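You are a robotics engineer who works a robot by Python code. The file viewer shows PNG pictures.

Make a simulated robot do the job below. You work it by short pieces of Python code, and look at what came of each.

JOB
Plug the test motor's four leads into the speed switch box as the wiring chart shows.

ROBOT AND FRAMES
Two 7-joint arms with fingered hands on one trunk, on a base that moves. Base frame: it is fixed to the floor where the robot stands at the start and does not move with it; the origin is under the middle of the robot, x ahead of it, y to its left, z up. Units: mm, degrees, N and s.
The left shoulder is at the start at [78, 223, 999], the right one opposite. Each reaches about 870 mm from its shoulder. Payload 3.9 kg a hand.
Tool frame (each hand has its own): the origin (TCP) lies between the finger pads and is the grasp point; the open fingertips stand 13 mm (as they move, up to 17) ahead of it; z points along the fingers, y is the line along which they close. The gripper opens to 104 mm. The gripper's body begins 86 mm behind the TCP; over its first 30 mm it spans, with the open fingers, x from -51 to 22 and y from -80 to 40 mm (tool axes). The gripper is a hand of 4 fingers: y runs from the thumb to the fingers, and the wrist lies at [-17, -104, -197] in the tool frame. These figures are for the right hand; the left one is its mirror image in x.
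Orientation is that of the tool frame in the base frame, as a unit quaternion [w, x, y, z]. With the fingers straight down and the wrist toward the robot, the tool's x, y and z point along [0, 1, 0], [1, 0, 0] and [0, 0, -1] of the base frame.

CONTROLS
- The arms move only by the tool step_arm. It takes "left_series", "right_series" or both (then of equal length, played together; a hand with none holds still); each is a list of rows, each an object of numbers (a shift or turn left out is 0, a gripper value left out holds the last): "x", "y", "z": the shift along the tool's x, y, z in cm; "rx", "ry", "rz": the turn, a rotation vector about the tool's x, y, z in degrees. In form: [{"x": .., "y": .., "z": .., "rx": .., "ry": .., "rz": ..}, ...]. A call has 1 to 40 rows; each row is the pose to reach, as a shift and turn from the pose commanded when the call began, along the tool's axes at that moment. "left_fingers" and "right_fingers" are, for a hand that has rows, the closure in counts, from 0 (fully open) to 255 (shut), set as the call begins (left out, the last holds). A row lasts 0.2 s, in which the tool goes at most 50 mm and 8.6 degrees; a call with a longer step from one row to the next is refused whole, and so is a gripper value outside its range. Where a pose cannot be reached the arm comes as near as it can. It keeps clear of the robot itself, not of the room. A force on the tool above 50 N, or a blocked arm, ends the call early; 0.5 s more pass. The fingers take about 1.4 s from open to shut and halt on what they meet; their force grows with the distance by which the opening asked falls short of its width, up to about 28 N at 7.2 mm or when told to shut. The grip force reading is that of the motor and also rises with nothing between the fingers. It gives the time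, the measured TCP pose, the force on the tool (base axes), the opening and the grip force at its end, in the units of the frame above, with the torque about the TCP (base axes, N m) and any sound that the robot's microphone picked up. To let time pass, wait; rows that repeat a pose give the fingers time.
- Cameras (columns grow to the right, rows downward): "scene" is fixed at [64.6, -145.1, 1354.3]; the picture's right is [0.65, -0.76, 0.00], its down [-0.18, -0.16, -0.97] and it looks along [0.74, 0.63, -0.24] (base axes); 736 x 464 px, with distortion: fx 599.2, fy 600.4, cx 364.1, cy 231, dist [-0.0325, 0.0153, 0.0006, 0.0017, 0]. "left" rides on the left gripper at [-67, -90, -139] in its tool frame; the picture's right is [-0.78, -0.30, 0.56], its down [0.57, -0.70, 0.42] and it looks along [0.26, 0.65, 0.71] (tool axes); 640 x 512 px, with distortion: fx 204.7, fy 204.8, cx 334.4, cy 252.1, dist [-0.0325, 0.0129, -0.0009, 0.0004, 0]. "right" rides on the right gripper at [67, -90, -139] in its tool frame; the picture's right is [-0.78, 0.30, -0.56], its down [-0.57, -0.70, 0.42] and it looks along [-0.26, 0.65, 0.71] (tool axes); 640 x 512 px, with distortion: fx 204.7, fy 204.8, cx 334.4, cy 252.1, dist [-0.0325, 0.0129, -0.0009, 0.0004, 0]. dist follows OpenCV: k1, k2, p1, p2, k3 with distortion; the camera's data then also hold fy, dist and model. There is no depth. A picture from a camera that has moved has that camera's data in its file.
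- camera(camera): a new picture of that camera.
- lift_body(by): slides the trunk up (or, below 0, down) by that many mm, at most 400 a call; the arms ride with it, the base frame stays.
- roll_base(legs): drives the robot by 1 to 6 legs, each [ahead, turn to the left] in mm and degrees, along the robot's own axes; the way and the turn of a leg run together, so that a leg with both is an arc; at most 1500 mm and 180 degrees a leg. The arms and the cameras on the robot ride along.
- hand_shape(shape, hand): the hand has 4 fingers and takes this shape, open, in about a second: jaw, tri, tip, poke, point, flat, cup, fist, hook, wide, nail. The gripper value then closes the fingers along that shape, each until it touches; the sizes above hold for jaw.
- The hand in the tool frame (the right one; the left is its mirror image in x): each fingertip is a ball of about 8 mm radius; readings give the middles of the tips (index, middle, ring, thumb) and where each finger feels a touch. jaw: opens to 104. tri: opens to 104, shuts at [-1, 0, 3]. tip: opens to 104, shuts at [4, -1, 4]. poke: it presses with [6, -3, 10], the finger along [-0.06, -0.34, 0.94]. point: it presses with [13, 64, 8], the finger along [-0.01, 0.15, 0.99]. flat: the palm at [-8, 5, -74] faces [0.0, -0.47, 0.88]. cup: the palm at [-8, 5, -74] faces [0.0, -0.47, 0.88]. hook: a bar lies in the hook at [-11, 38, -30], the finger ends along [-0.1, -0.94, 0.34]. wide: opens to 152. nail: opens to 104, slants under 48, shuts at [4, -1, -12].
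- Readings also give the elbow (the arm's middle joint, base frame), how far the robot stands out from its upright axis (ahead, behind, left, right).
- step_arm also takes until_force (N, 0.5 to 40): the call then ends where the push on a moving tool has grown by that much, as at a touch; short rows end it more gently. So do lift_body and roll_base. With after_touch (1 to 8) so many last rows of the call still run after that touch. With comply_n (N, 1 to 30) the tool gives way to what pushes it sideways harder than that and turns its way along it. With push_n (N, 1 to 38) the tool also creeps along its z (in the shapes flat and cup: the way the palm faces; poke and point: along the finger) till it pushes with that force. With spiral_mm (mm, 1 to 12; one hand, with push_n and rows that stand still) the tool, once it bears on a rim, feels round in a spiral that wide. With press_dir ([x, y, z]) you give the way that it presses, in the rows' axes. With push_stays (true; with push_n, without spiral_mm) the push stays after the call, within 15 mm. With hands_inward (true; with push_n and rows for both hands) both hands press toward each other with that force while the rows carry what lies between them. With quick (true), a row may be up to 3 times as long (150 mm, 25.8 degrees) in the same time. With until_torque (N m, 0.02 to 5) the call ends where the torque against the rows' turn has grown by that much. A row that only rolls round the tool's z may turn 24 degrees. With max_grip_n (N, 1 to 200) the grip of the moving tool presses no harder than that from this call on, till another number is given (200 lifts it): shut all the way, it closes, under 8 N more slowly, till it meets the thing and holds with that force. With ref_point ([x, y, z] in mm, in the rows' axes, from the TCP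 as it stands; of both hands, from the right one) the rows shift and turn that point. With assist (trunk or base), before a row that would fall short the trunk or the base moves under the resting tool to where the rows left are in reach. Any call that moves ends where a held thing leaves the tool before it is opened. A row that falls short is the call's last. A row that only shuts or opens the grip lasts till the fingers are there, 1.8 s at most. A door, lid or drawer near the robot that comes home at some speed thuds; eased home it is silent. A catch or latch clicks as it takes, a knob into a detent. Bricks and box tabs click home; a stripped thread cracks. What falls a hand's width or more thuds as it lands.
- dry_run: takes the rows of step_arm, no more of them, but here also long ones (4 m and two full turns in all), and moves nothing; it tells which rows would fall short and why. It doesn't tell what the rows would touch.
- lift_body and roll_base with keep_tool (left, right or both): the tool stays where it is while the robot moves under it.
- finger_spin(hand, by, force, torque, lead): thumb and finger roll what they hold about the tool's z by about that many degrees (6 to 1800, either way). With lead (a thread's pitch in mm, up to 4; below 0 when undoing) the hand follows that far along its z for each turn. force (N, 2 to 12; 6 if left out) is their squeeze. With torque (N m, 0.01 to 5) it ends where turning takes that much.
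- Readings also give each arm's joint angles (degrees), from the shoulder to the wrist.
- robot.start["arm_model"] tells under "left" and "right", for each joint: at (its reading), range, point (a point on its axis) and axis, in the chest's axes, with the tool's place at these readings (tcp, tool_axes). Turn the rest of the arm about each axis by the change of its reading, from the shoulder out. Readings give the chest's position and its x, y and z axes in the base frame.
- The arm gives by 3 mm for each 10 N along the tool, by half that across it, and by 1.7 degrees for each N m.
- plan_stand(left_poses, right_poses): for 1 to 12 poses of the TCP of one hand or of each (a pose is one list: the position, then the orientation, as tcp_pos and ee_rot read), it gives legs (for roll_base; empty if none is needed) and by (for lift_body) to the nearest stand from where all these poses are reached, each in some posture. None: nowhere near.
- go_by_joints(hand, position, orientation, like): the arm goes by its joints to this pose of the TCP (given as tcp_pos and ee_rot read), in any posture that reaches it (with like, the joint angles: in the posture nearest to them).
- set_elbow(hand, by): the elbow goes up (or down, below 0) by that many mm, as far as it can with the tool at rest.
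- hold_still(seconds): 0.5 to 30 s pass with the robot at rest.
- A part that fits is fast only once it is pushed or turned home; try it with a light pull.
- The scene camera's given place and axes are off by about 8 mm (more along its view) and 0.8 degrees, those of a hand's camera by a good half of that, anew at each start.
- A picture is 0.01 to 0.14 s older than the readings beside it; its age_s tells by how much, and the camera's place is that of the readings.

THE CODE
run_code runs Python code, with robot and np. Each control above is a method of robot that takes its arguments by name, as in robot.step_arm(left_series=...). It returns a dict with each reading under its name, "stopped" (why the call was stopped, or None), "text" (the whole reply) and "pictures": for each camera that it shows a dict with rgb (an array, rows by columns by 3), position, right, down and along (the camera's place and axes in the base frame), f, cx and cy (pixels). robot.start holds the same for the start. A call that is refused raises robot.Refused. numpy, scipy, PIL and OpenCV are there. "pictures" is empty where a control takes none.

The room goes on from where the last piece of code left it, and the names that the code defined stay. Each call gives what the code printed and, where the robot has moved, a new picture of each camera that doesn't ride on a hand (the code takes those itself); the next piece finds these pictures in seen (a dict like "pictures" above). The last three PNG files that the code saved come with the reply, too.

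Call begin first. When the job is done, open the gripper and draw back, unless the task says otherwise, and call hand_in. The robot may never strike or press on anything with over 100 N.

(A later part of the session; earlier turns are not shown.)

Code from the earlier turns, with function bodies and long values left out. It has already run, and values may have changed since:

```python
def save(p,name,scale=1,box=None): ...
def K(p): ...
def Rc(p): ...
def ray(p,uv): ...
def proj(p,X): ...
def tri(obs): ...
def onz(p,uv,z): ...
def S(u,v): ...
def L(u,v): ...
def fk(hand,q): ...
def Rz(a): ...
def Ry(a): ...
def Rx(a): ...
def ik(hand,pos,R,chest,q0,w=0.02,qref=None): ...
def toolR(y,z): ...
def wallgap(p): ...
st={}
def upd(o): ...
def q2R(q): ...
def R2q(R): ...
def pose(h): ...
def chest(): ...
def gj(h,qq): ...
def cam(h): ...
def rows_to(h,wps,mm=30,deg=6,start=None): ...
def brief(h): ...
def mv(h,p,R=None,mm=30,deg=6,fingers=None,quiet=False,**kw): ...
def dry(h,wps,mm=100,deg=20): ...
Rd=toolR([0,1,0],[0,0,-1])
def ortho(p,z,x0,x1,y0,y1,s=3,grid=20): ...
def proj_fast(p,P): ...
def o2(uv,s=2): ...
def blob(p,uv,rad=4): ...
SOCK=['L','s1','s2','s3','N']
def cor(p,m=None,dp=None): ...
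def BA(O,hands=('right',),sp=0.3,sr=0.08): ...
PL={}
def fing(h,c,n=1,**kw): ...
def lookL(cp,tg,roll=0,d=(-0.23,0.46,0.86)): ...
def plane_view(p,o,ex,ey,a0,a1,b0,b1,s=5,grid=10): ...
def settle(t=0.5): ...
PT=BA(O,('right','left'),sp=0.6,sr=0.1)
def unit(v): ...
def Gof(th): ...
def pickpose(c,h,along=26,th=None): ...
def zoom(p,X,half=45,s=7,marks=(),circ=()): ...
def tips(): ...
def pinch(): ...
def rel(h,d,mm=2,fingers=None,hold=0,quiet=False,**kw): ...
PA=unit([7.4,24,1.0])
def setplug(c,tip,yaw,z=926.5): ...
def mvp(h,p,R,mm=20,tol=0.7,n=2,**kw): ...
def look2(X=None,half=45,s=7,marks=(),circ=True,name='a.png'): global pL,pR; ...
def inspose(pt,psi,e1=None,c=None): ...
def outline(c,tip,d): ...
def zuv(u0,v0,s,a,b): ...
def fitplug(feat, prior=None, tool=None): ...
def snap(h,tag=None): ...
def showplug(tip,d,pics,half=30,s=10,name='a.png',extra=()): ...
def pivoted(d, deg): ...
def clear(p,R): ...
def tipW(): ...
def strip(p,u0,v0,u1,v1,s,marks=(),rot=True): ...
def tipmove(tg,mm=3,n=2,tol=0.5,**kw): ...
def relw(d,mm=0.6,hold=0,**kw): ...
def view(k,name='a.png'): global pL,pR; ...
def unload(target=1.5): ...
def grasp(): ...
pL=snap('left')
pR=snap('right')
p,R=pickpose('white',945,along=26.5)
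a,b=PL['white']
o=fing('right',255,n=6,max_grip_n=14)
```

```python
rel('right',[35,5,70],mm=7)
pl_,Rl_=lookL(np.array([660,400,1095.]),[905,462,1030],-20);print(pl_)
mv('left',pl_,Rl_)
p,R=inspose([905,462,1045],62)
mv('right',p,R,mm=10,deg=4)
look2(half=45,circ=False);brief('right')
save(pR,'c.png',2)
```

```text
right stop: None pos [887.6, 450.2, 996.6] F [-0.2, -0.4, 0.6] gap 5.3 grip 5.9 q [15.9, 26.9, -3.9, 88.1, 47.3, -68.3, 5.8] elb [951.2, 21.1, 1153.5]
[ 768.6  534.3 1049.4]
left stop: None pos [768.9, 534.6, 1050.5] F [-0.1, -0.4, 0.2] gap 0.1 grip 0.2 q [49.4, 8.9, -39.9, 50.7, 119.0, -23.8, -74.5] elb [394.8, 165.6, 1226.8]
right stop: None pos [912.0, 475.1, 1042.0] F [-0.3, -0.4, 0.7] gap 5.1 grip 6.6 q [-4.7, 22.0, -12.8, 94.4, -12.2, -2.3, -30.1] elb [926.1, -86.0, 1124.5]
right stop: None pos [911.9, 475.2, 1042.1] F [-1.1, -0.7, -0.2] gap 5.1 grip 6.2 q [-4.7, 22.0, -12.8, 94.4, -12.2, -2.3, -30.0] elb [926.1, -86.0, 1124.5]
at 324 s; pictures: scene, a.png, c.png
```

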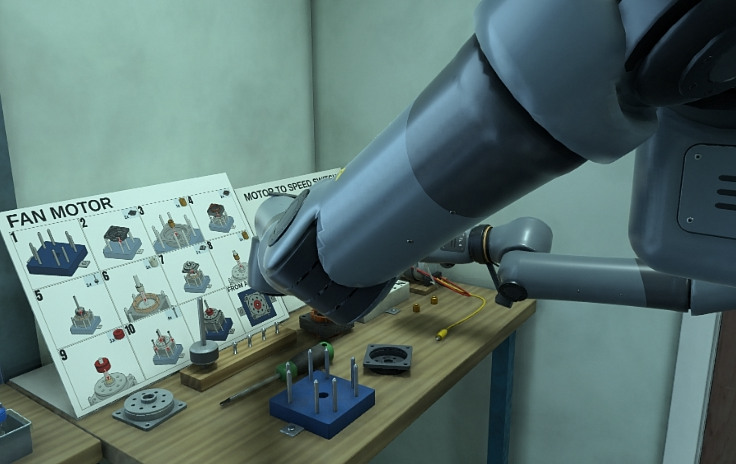

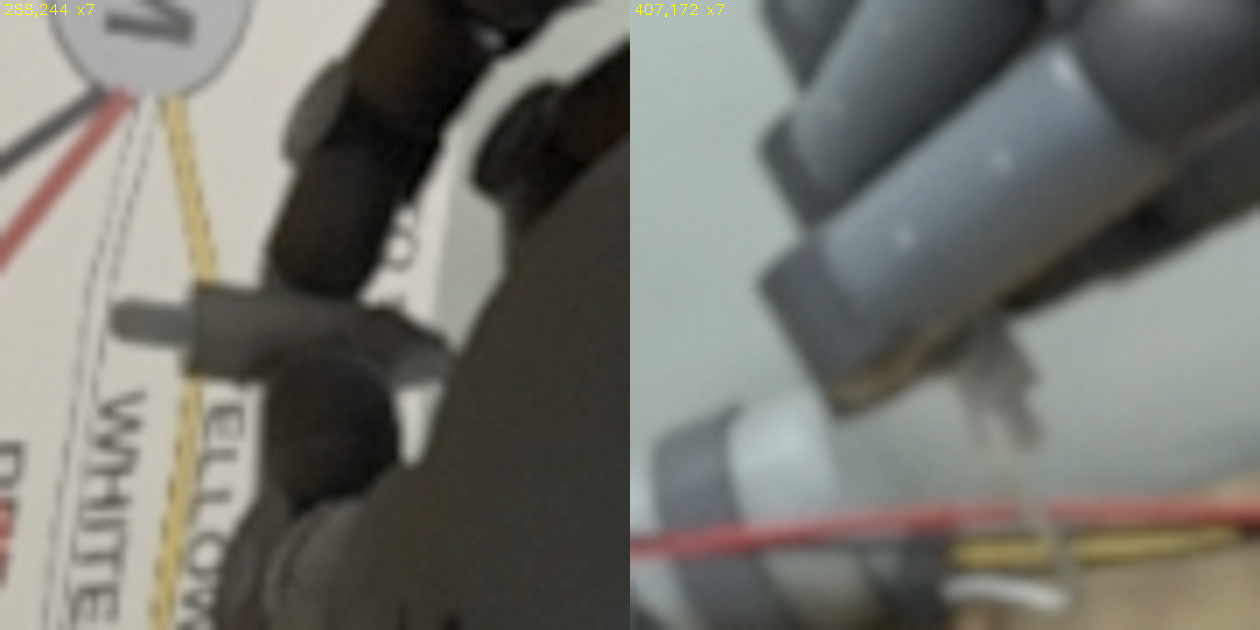

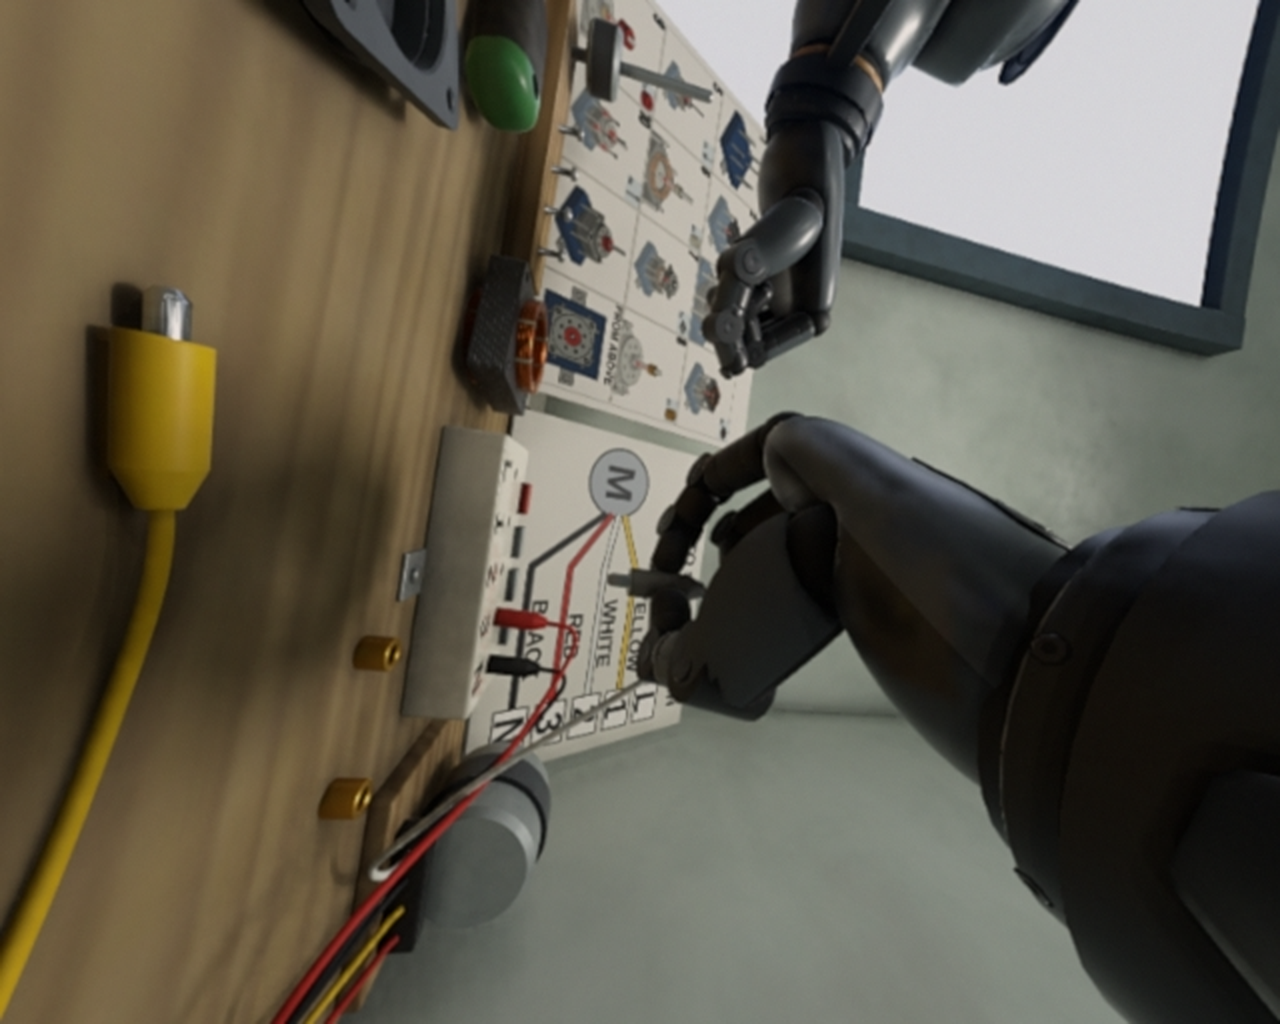

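```python
feat=[(pR,2.5,zuv(288,244,7,130,319),0.6),(pR,10,zuv(288,244,7,193,328),0.4),(pR,None,zuv(288,244,7,245,333),0.3),(pR,None,zuv(288,244,7,400,349),0.5),
(pL,2.5,zuv(407,172,7,1026-630,432),0.4),(pL,10,zuv(407,172,7,1003-630,392),0.5),(pL,None,zuv(407,172,7,982-630,350),0.5)]
tipT,dT=fitplug(feat,(np.array([3.6,-2.4,-9.9]),1.2))
showplug(tipT,dT,[pR,pL],name='c.png')
p,R=inspose(PT['s2']+[0.3,-0.2,22],55,pivoted(dT,7),tipT);print(R@dT);clear(p,R)
clear(*inspose(PT['s2']+[0,0,-12],55,pivoted(dT,7),tipT))
pl_,Rl_=lookL(np.array([655,410,1085.]),PT['s2']+[0,0,10],-15);print(pl_)
dry('right',[(p+[0,0,30],R),(p,R),(p+[0,0,-34],R),(p+[-20,-35,0],Rz(10)@R)],mm=15,deg=4)
```

```text
tip [ 25.3 -11.1  -4. ] d [0.889, -0.33, 0.317] dev [-2.4 -3.4] station of pinch 24.6 res [ 0.9  0.8  1.6  0.3 -0.2 -0.   0.7  2.   0.3  1.2  1.1 -0.3  0.7  1.4 -0.1 -0.1]
[-0.1 -0.1 -1. ]
{'cam': [887.0, 402.0, 980.0], 'thumbIP': [942.0, 540.0, 998.0], 'thumbMP': [922.0, 511.0, 1011.0], 'indexDIP': [887.0, 584.0, 1013.0], 'wrist': [915.0, 366.0, 1068.0]}
{'cam': [886.0, 402.0, 946.0], 'thumbIP': [942.0, 541.0, 964.0], 'thumbMP': [922.0, 511.0, 977.0], 'indexDIP': [886.0, 584.0, 979.0], 'wrist': [915.0, 366.0, 1034.0]}
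[ 718.2  568.5 1032.1]
every row is in reach
right fingertips at the last pose, as now bent (base frame): [[890.0, 535.0, 1004.0], [893.0, 497.0, 1036.0], [902.0, 494.0, 1055.0], [911.0, 525.0, 1003.0]]
at 324 s; pictures: scene, c.png
```

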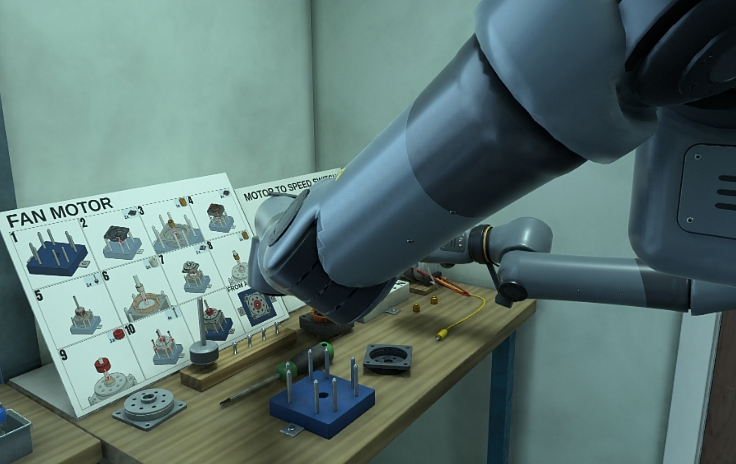

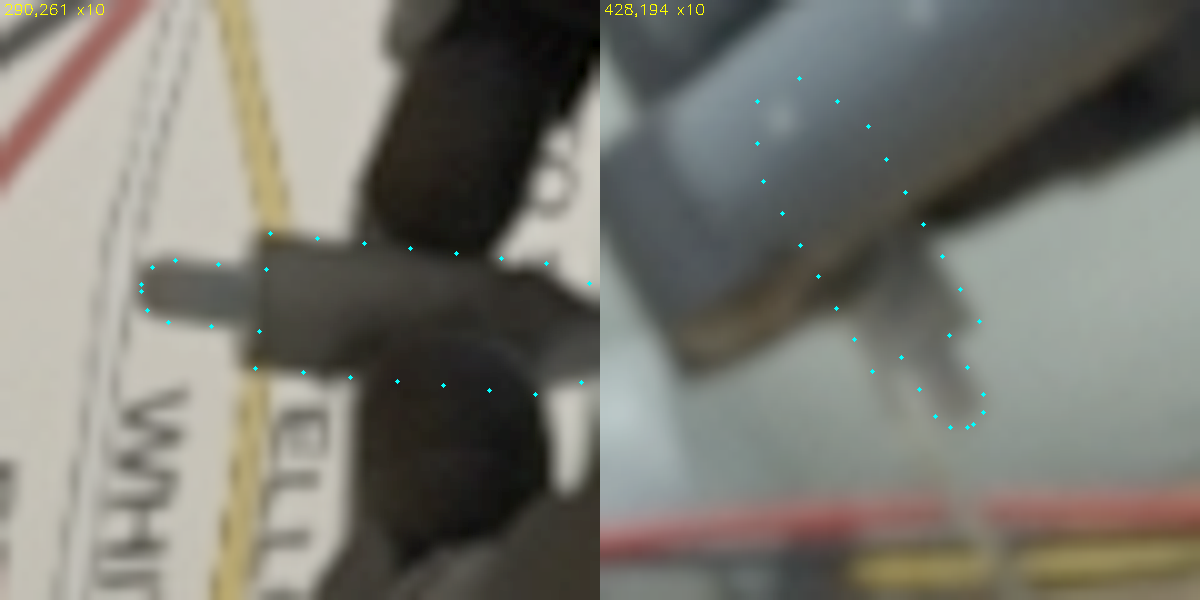

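```python
e1=unit(pivoted(dT,9.5)+0.04*PA)
p,R=inspose(PT['s2']+[0.3,-0.2,22],55,e1,tipT);print(np.round(R@dT,2).tolist())
clear(*inspose(PT['s2']+[0,0,-12],55,e1,tipT))
mv('left',pl_,Rl_)
mv('right',p+[-3,-20,33],R,mm=8,deg=3)
mv('right',p,R,mm=6)
settle();pR=snap('right');pL=snap('left');print(tipW(),st['right_fingertips'])
mk=[PT[k]+[0,0,dz] for k in SOCK for dz in(-3,3)]
save(strip(pR,250,170,345,380,7,mk+[tipW()]),'a.png')
showplug(tipT,dT,[pL],half=35,s=11,extra=[PT[k] for k in SOCK],name='b.png');save(pR,'c.png',2)
```

```text
[-0.06, -0.16, -0.99]
{'cam': [886.0, 402.0, 955.0], 'thumbIP': [941.0, 542.0, 966.0], 'thumbMP': [921.0, 513.0, 980.0], 'indexDIP': [886.0, 586.0, 978.0], 'wrist': [915.0, 372.0, 1046.0]}
left stop: None pos [717.7, 570.1, 1032.0] F [-0.4, 0.7, 0.2] gap 0.1 grip 0.1 q [61.8, 21.3, -75.6, 59.6, 127.8, 9.0, -52.2] elb [359.0, 200.6, 1280.0]
right stop: None pos [921.2, 559.3, 1035.4] F [-0.3, -0.2, 0.1] gap 5.1 grip 6.6 q [12.3, 16.9, -10.7, 77.6, -10.5, -10.1, -28.8] elb [904.8, 3.6, 1131.1]
right stop: None pos [923.7, 582.1, 1001.9] F [0.8, 0.4, -0.3] gap 4.5 grip 6.5 q [17.6, 12.2, -6.7, 64.7, -12.0, -2.8, -31.9] elb [876.3, 32.2, 1135.2]
[917.2 566.8 979.2] [[8.4, 7.7, -11.4], [-11.1, -1.8, -57.2], [-29.7, -5.4, -64.0], [0.5, -14.2, -13.0]]
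at 330 s; pictures: scene, a.png, b.png, c.png
```

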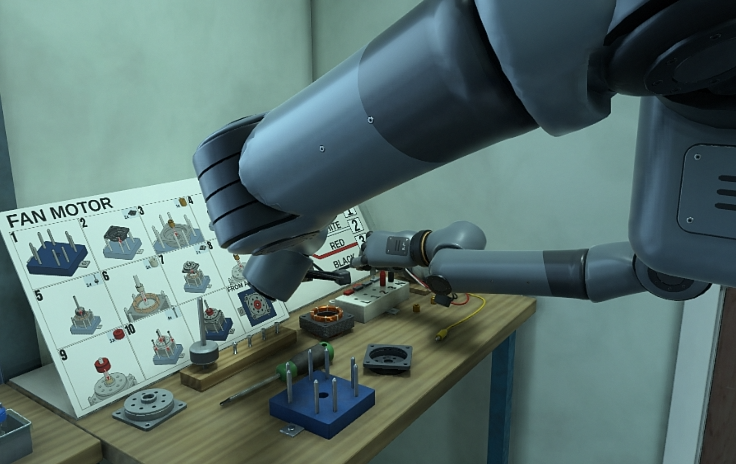

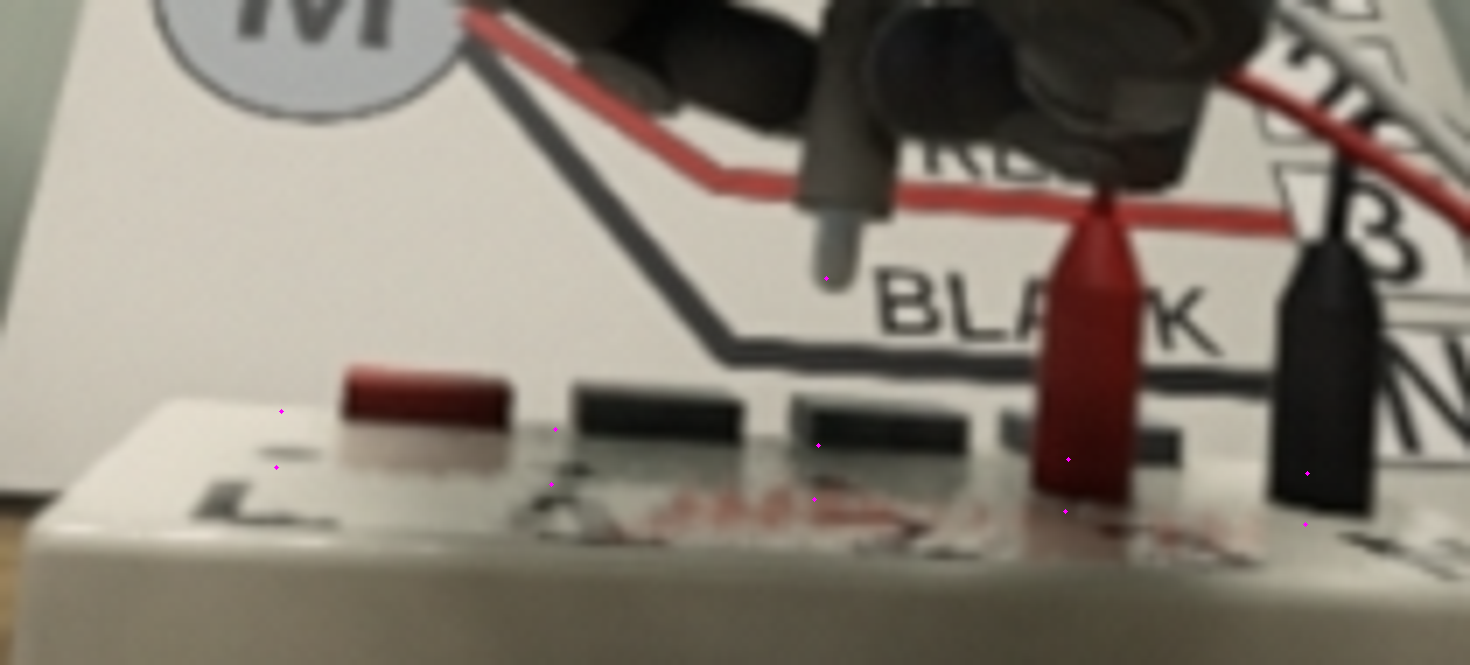

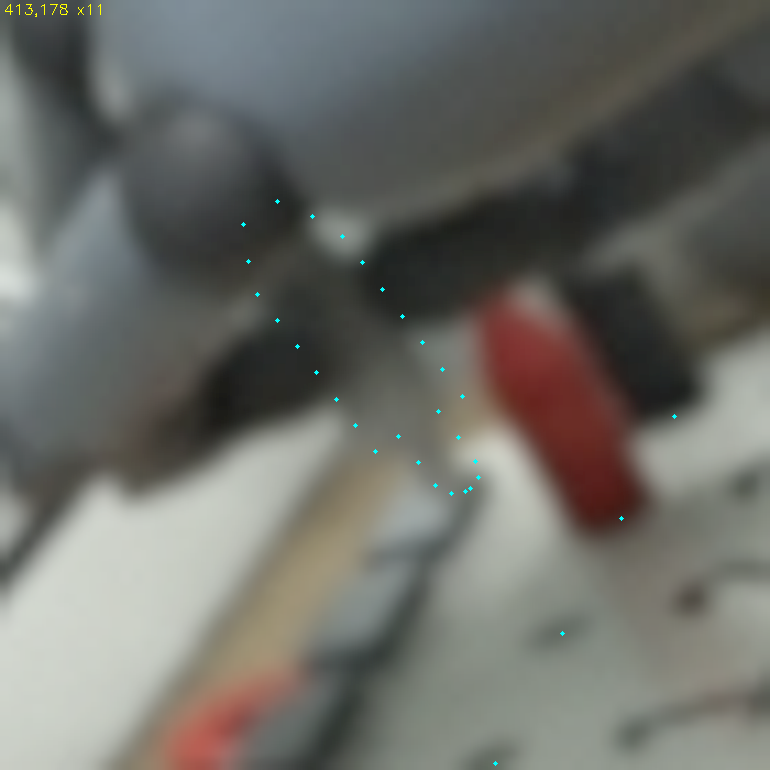

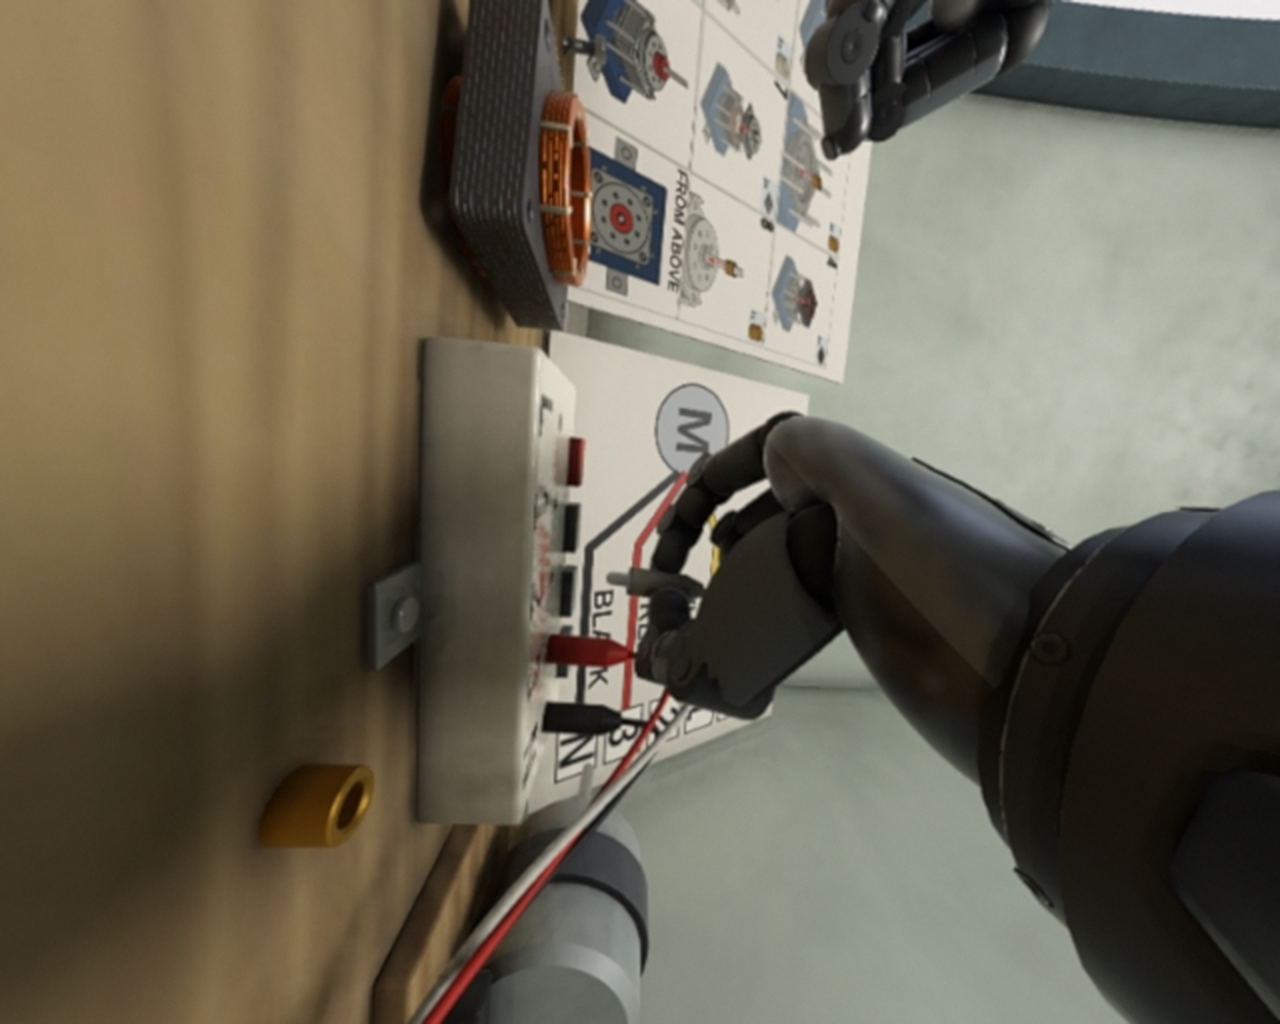

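```python
o=relw([[0.8,-2.2,-18]],mm=3,until_force=2.5)
settle();view('s2');print(tipW())
```

```text
right stop: None pos [924.4, 579.0, 983.8] F [0.0, -0.8, -0.2] gap 4.5 grip 6.3 q [18.1, 10.6, -5.1, 61.0, -12.4, 0.4, -33.5] elb [870.4, 34.1, 1137.6]
tip [917.6 563.8 961.4] ['right_touch: [[6.2, 3.2, -9.4], -, -, [3.5, -7.9, -9.5]]']
[917.6 563.7 961.3]
at 332 s; pictures: scene, a.png
```

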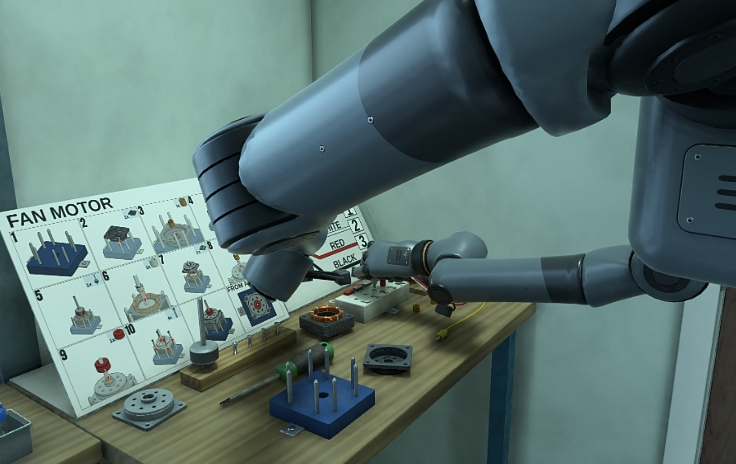

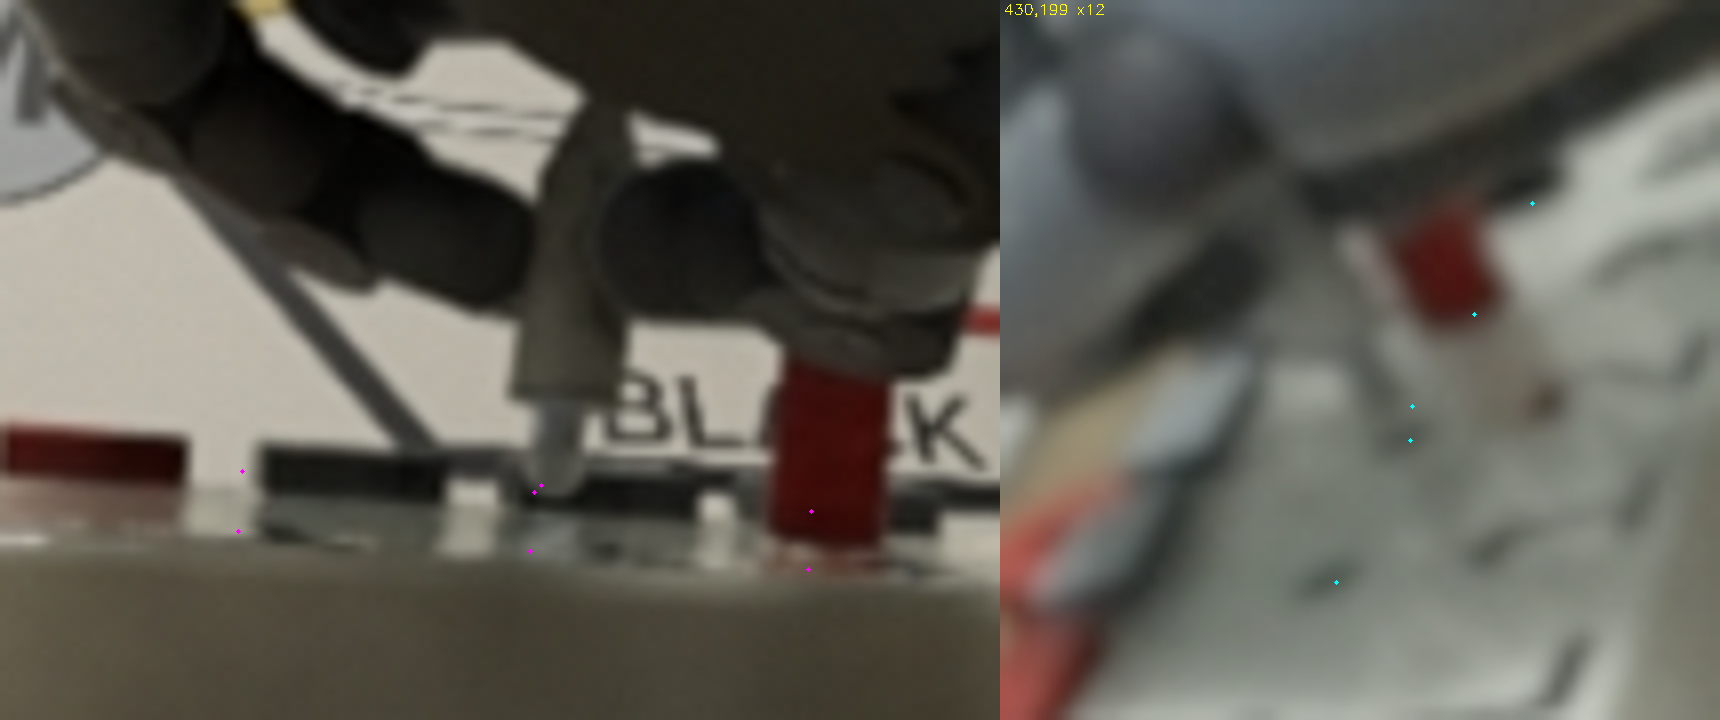

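```python
o=relw([[-0.2,0.3,-1],[-0.2,0.3,-10]],mm=0.6,until_force=2.5)
view('s2')
```

```text
right stop: stopped in row 13 (right hand): the force on the tool changed by as much as was asked; the commanded pose now lies on the row's line, as far along as the tool got pos [925.7, 578.7, 978.2] F [0.0, -0.8, 1.3] gap 4.4 grip 11.4 q [18.5, 10.1, -4.5, 59.5, -12.5, 1.4, -34.1] elb [868.8, 36.7, 1137.4]
tip [918.9 563.5 955.8] ['right_touch: [[6.6, 3.0, -8.3], -, -, [3.3, -8.0, -9.1]]']
at 335 s; pictures: scene, a.png
```

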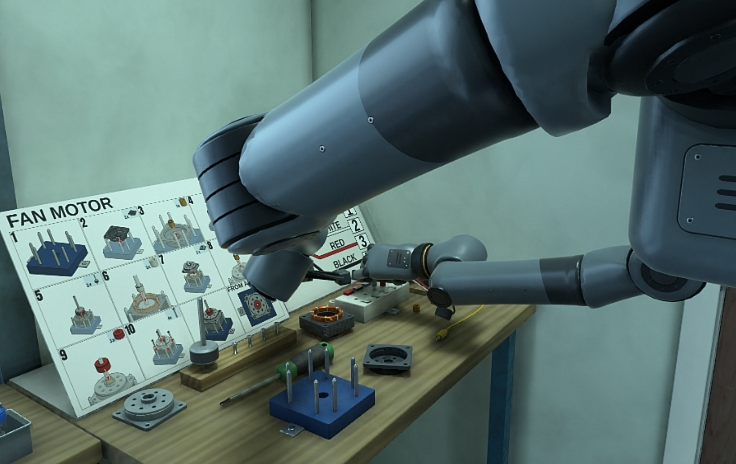

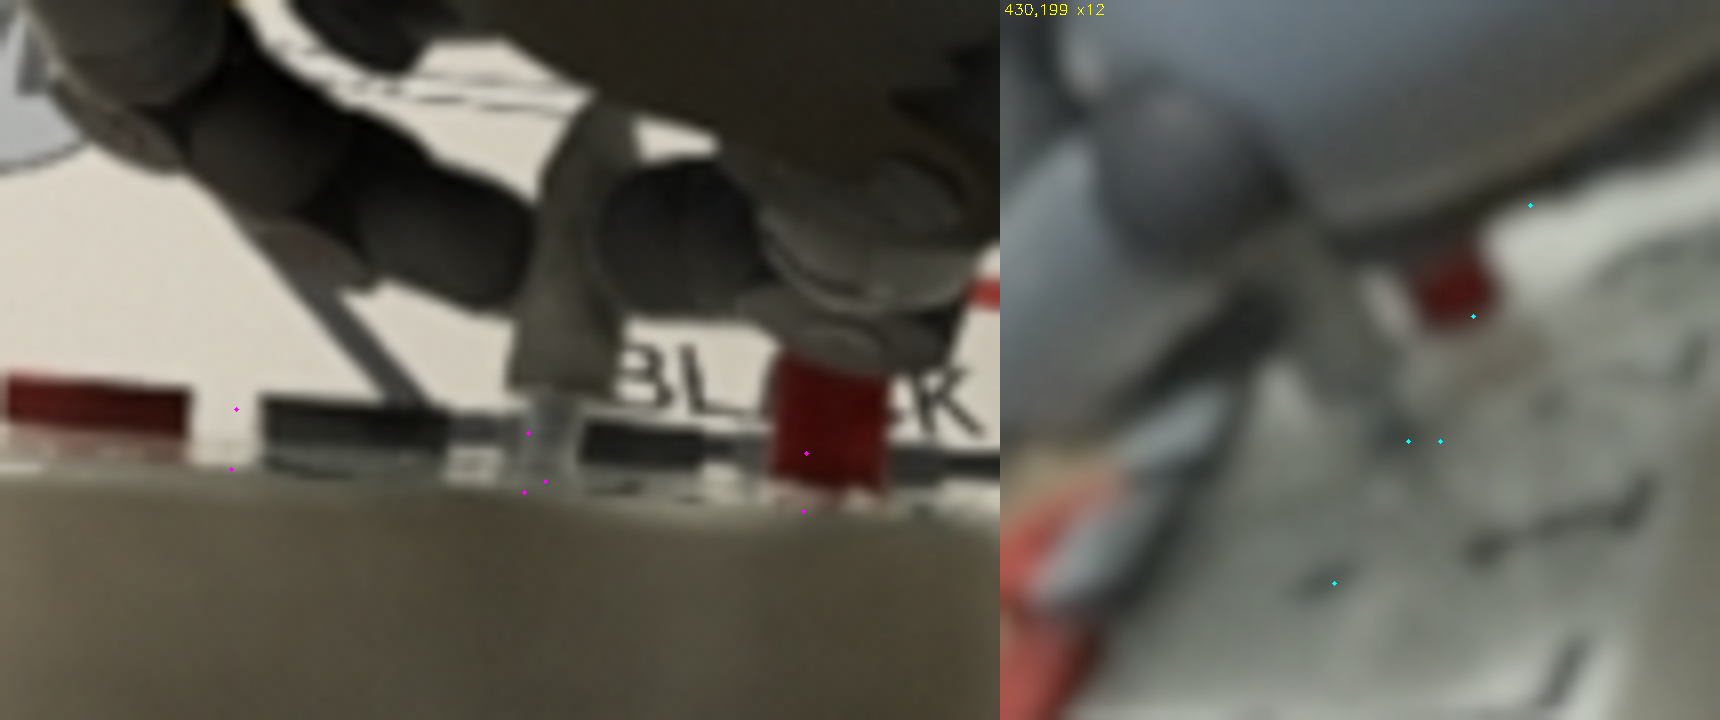

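```python
o=relw([[-0.3,-0.6,-2],[-1.5,-3.8,-4]],mm=0.6,hold=2,until_force=8)
print(o['right_wrist_torque'])
o=relw([[0,0,-7]],mm=0.6,until_force=9,max_grip_n=20)
o=settle();print(o['right_mean force'],o['right_wrist_torque'],o.get('right_touch'))
view('s2')
```

```text
right stop: None pos [924.1, 577.1, 977.1] F [0.4, 2.5, 3.5] gap 3.7 grip 13.7 q [17.9, 9.7, -4.3, 60.0, -12.8, 1.7, -34.4] elb [865.8, 37.5, 1132.2]
tip [917.4 562.  954.6] ['right_mean force: [0.67, 2.35, 4.0]', 'right_touch: [[5.7, 3.3, -7.9], -, -, [3.7, -8.7, -8.0]]']
[-0.01, 0.01, 0.01]
right stop: None pos [923.2, 576.5, 973.2] F [0.3, 2.2, 9.3] gap 3.4 grip 20.1 q [18.2, 9.2, -3.7, 58.8, -12.9, 2.8, -35.0] elb [868.2, 36.5, 1136.4]
tip [916.5 561.4 950.7] ['right_touch: [[6.1, 2.9, -8.2], -, -, [3.6, -7.1, -8.3]]']
[-0.3, 1.56, 8.71] [-0.04, 0.05, -0.01] [[6.3, 3.6, -7.3], None, None, [3.0, -6.3, -6.7]]
at 341 s; pictures: scene, a.png
```

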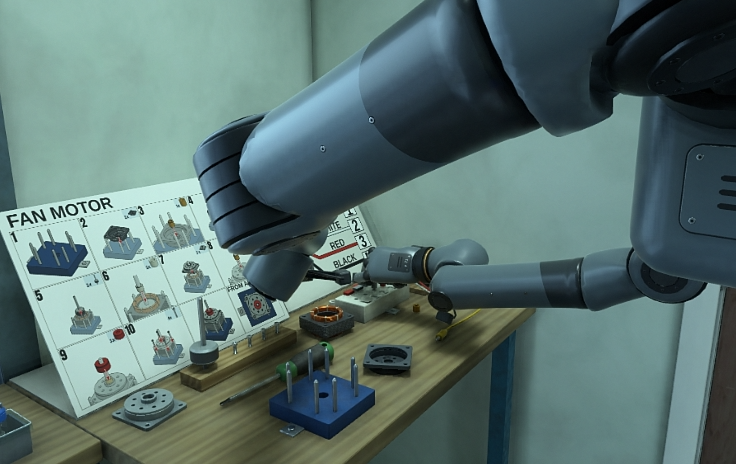

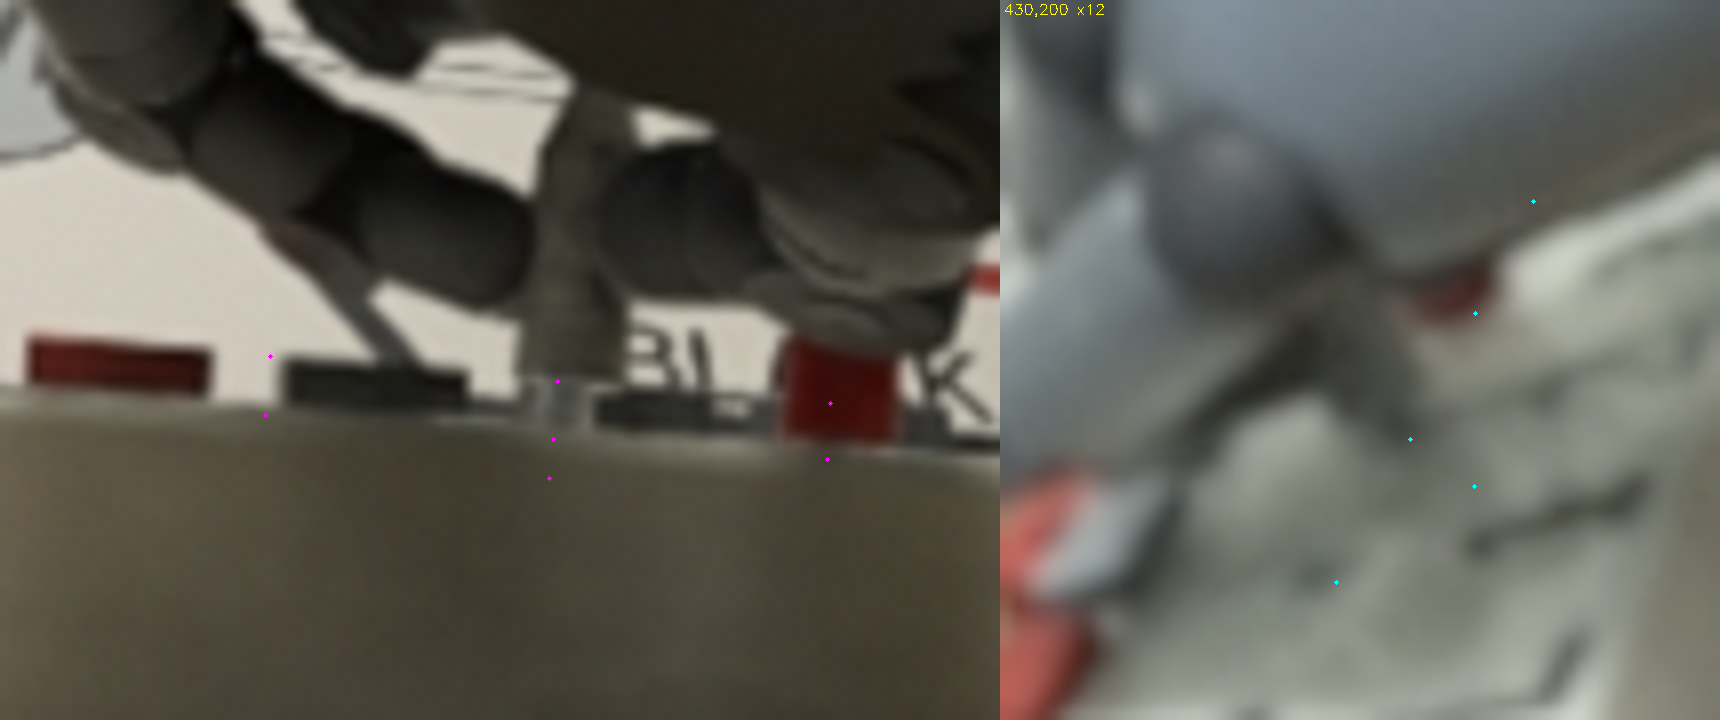

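```python
o=relw([[0,0,-6]],mm=0.5,until_force=8)
o=settle();print(o['right_mean force'],o['right_wrist_torque'],o.get('right_touch'))
if o['right_mean force'][2]<12:
    o=relw([[0,0,-5]],mm=0.4,until_force=6)
    o=settle();print(o['right_mean force'],o['right_wrist_torque'],o.get('right_touch'))
view('s2')
```

```text
right stop: None pos [922.6, 575.3, 968.8] F [0.2, 0.9, 12.8] gap 3.4 grip 20.4 q [18.6, 8.8, -3.2, 57.4, -12.9, 3.8, -35.6] elb [861.7, 37.0, 1135.7]
tip [915.9 560.3 946.3] ['right_touch: [[5.8, 2.7, -8.1], -, -, [2.7, -8.4, -7.5]]']
[0.81, 0.97, 12.26] [-0.05, 0.0, 0.0] [[5.5, 2.7, -7.8], None, None, [2.8, -7.7, -6.5]]
at 344 s; pictures: scene, a.png
```

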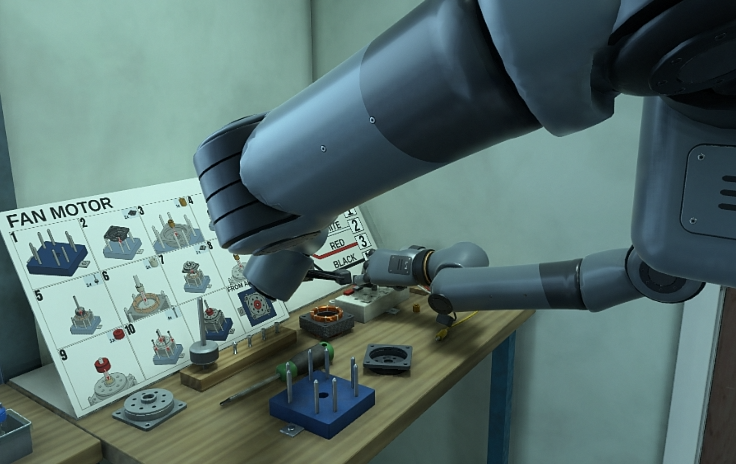

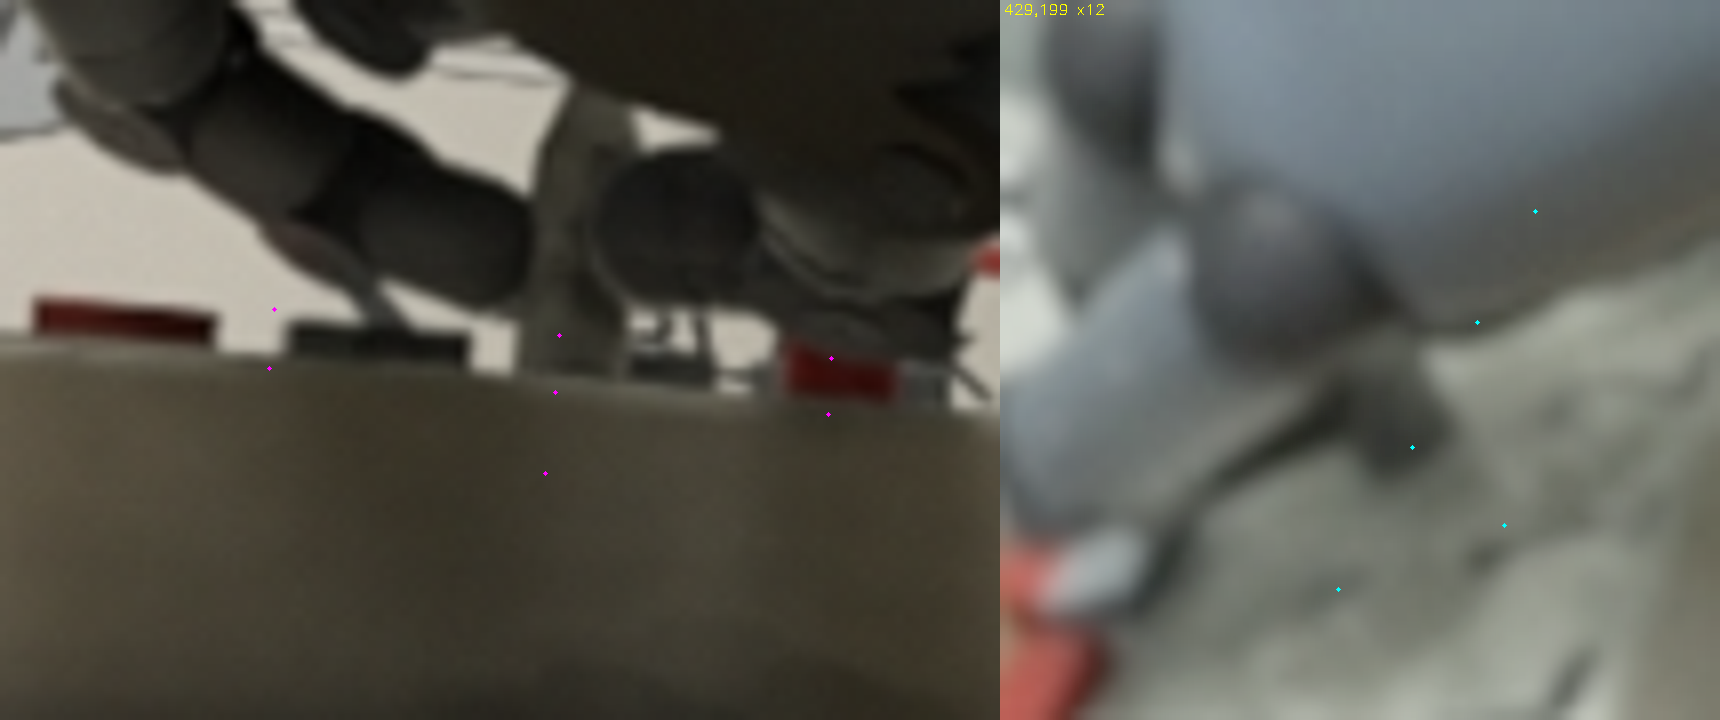

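```python
o=relw([[0,0,-2.5]],mm=0.4,until_force=5)
o=settle();print(o['right_mean force'],o['right_tcp_pos'])
fz=o['right_mean force'][2]
relw([[0,0,max(0,(fz-2.5)*0.62)]],mm=1.5)
o=fing('right',207,n=4);brief('right');print(o.get('right_touch'))
o=relw([[0,0,4],[-15,-24,14],[-22,-42,40]],mm=3,until_force=4);print([x for x in o['text'].split('\n') if 'reach' in x])
settle();pR=snap('right');pL=snap('left')
save(pR,'a.png',2);save(strip(pR,245,250,335,390,9,[PT[k]+[0,0,dz] for k in('N','s3','s2') for dz in(0,24,32)]),'c.png')
```

```text
right stop: None pos [922.2, 575.4, 968.4] F [-0.7, -0.4, 13.1] gap 3.7 grip 20.0 q [18.9, 8.7, -3.0, 56.9, -12.9, 4.1, -35.8] elb [861.8, 38.8, 1135.5]
tip [915.5 560.4 945.8] ['right_touch: [[5.4, 2.5, -7.6], -, -, [3.5, -7.9, -6.5]]']
[0.48, -0.1, 13.96] [922.2, 575.4, 968.4]
right stop: None pos [922.3, 575.3, 968.8] F [0.4, 2.6, 5.2] gap 3.5 grip 20.1 q [18.3, 9.0, -3.5, 58.1, -13.0, 3.0, -35.3] elb [863.5, 35.1, 1133.0]
tip [915.6 560.1 946.4] ['right_touch: [[6.3, 3.2, -7.4], -, -, [3.7, -7.8, -6.9]]']
right stop: None pos [924.1, 575.9, 970.1] F [-0.6, -0.1, 0.0] gap 20.2 grip 0.0 q [18.3, 9.0, -3.6, 58.4, -13.0, 2.9, -35.2] elb [862.6, 35.9, 1134.2]
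None
right stop: None pos [902.6, 534.2, 1006.1] F [-0.8, 0.8, -0.1] gap 20.2 grip 0.1 q [7.5, 9.8, -7.6, 78.3, -15.7, -6.7, -31.8] elb [870.6, -20.5, 1120.8]
tip [895.9 519.1 983.6] []
[]
at 356 s; pictures: scene, a.png, c.png
```

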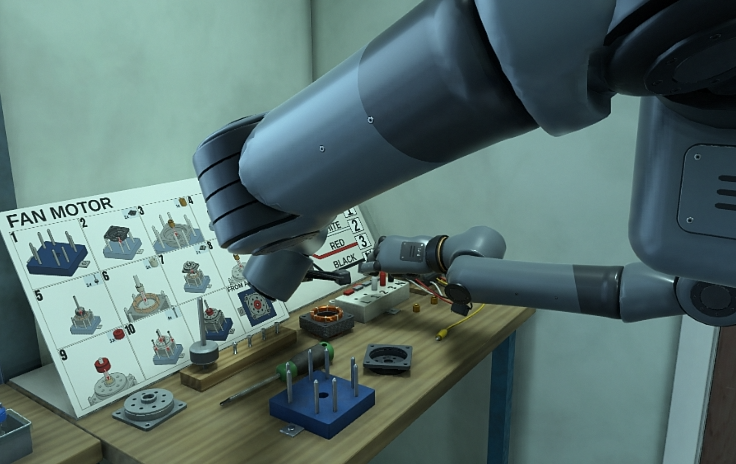

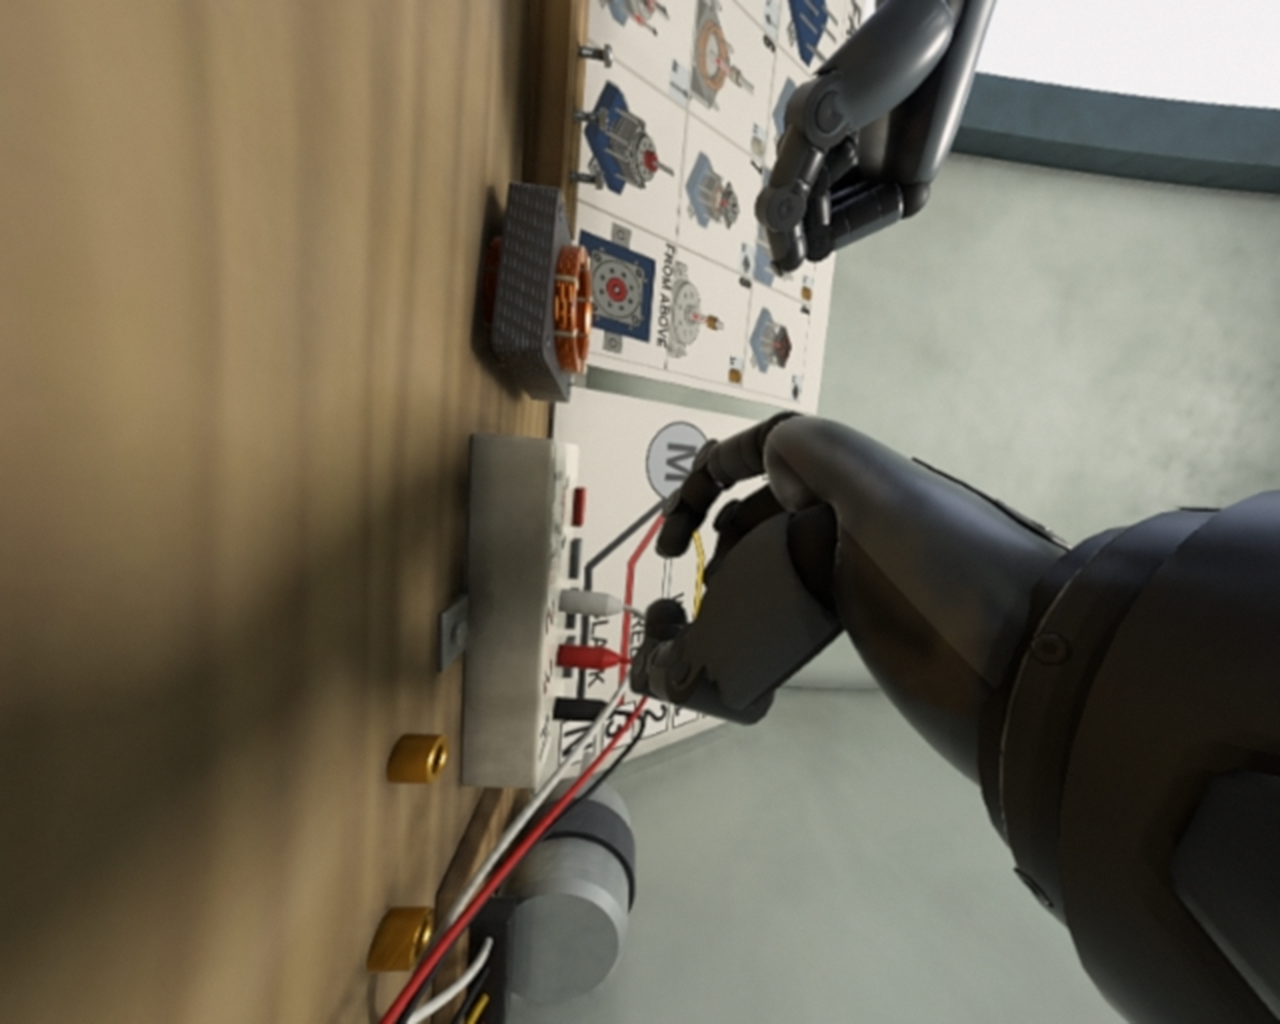

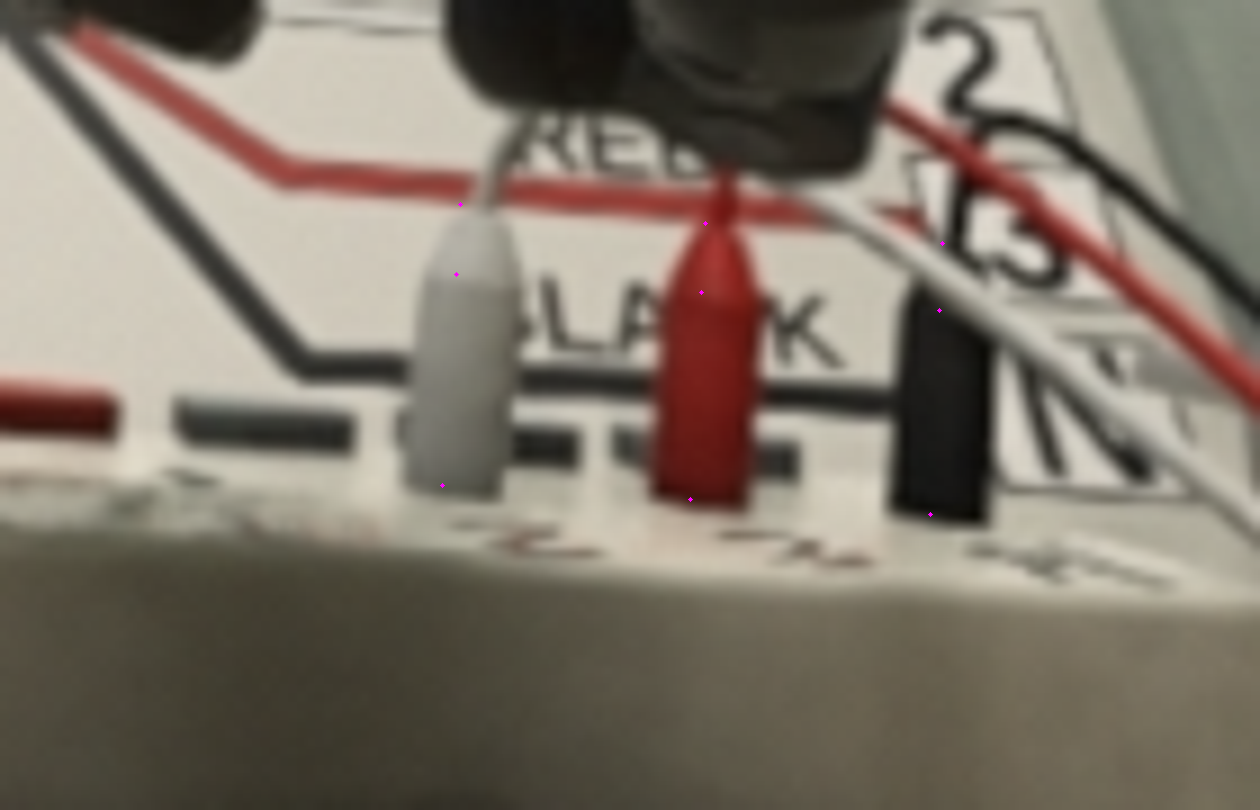

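```python
p,R=pose('right');mv('right',p+[-10,-50,60],R,mm=12)
pl_,Rl_=lookL(np.array([630,330,1120.]),[870,400,960],-20);print(pl_)
mv('left',pl_,Rl_)
mv('right',[925,450,1075],Rz(15)@Ry(-10)@Rd,mm=20,deg=5)
o=upd(robot.set_elbow(hand='right',by=30));brief('right')
settle();pR=snap('right');pL=snap('left')
save(pR,'a.png',2);save(ortho(cor(pR),926.5,830,930,350,430,9,10),'b.png')
```

```text
right stop: None pos [890.0, 483.8, 1067.1] F [-0.1, 0.0, 0.2] gap 20.2 grip 0.0 q [-1.9, 15.3, -12.3, 99.7, -15.0, -18.5, -28.6] elb [890.4, -75.2, 1112.6]
[ 713.4  462.2 1033.5]
left stop: None pos [713.5, 461.5, 1033.3] F [0.2, -0.8, -0.6] gap 0.1 grip 0.0 q [83.0, 32.6, -105.1, 84.3, 147.4, 12.8, -46.1] elb [333.0, 224.8, 1391.3]
right stop: None pos [927.3, 449.3, 1073.8] F [0.1, -0.3, 0.7] gap 20.2 grip 0.1 q [15.4, 17.8, -0.3, 102.4, 16.2, -78.5, -10.5] elb [910.7, 21.4, 1141.0]
right stop: None pos [927.6, 449.0, 1073.8] F [-0.2, 0.1, 0.7] gap 20.2 grip 0.0 q [14.5, 32.8, -10.2, 104.1, 25.2, -73.4, 1.7] elb [975.7, 10.6, 1166.9]
at 364 s; pictures: scene, a.png, b.png
```

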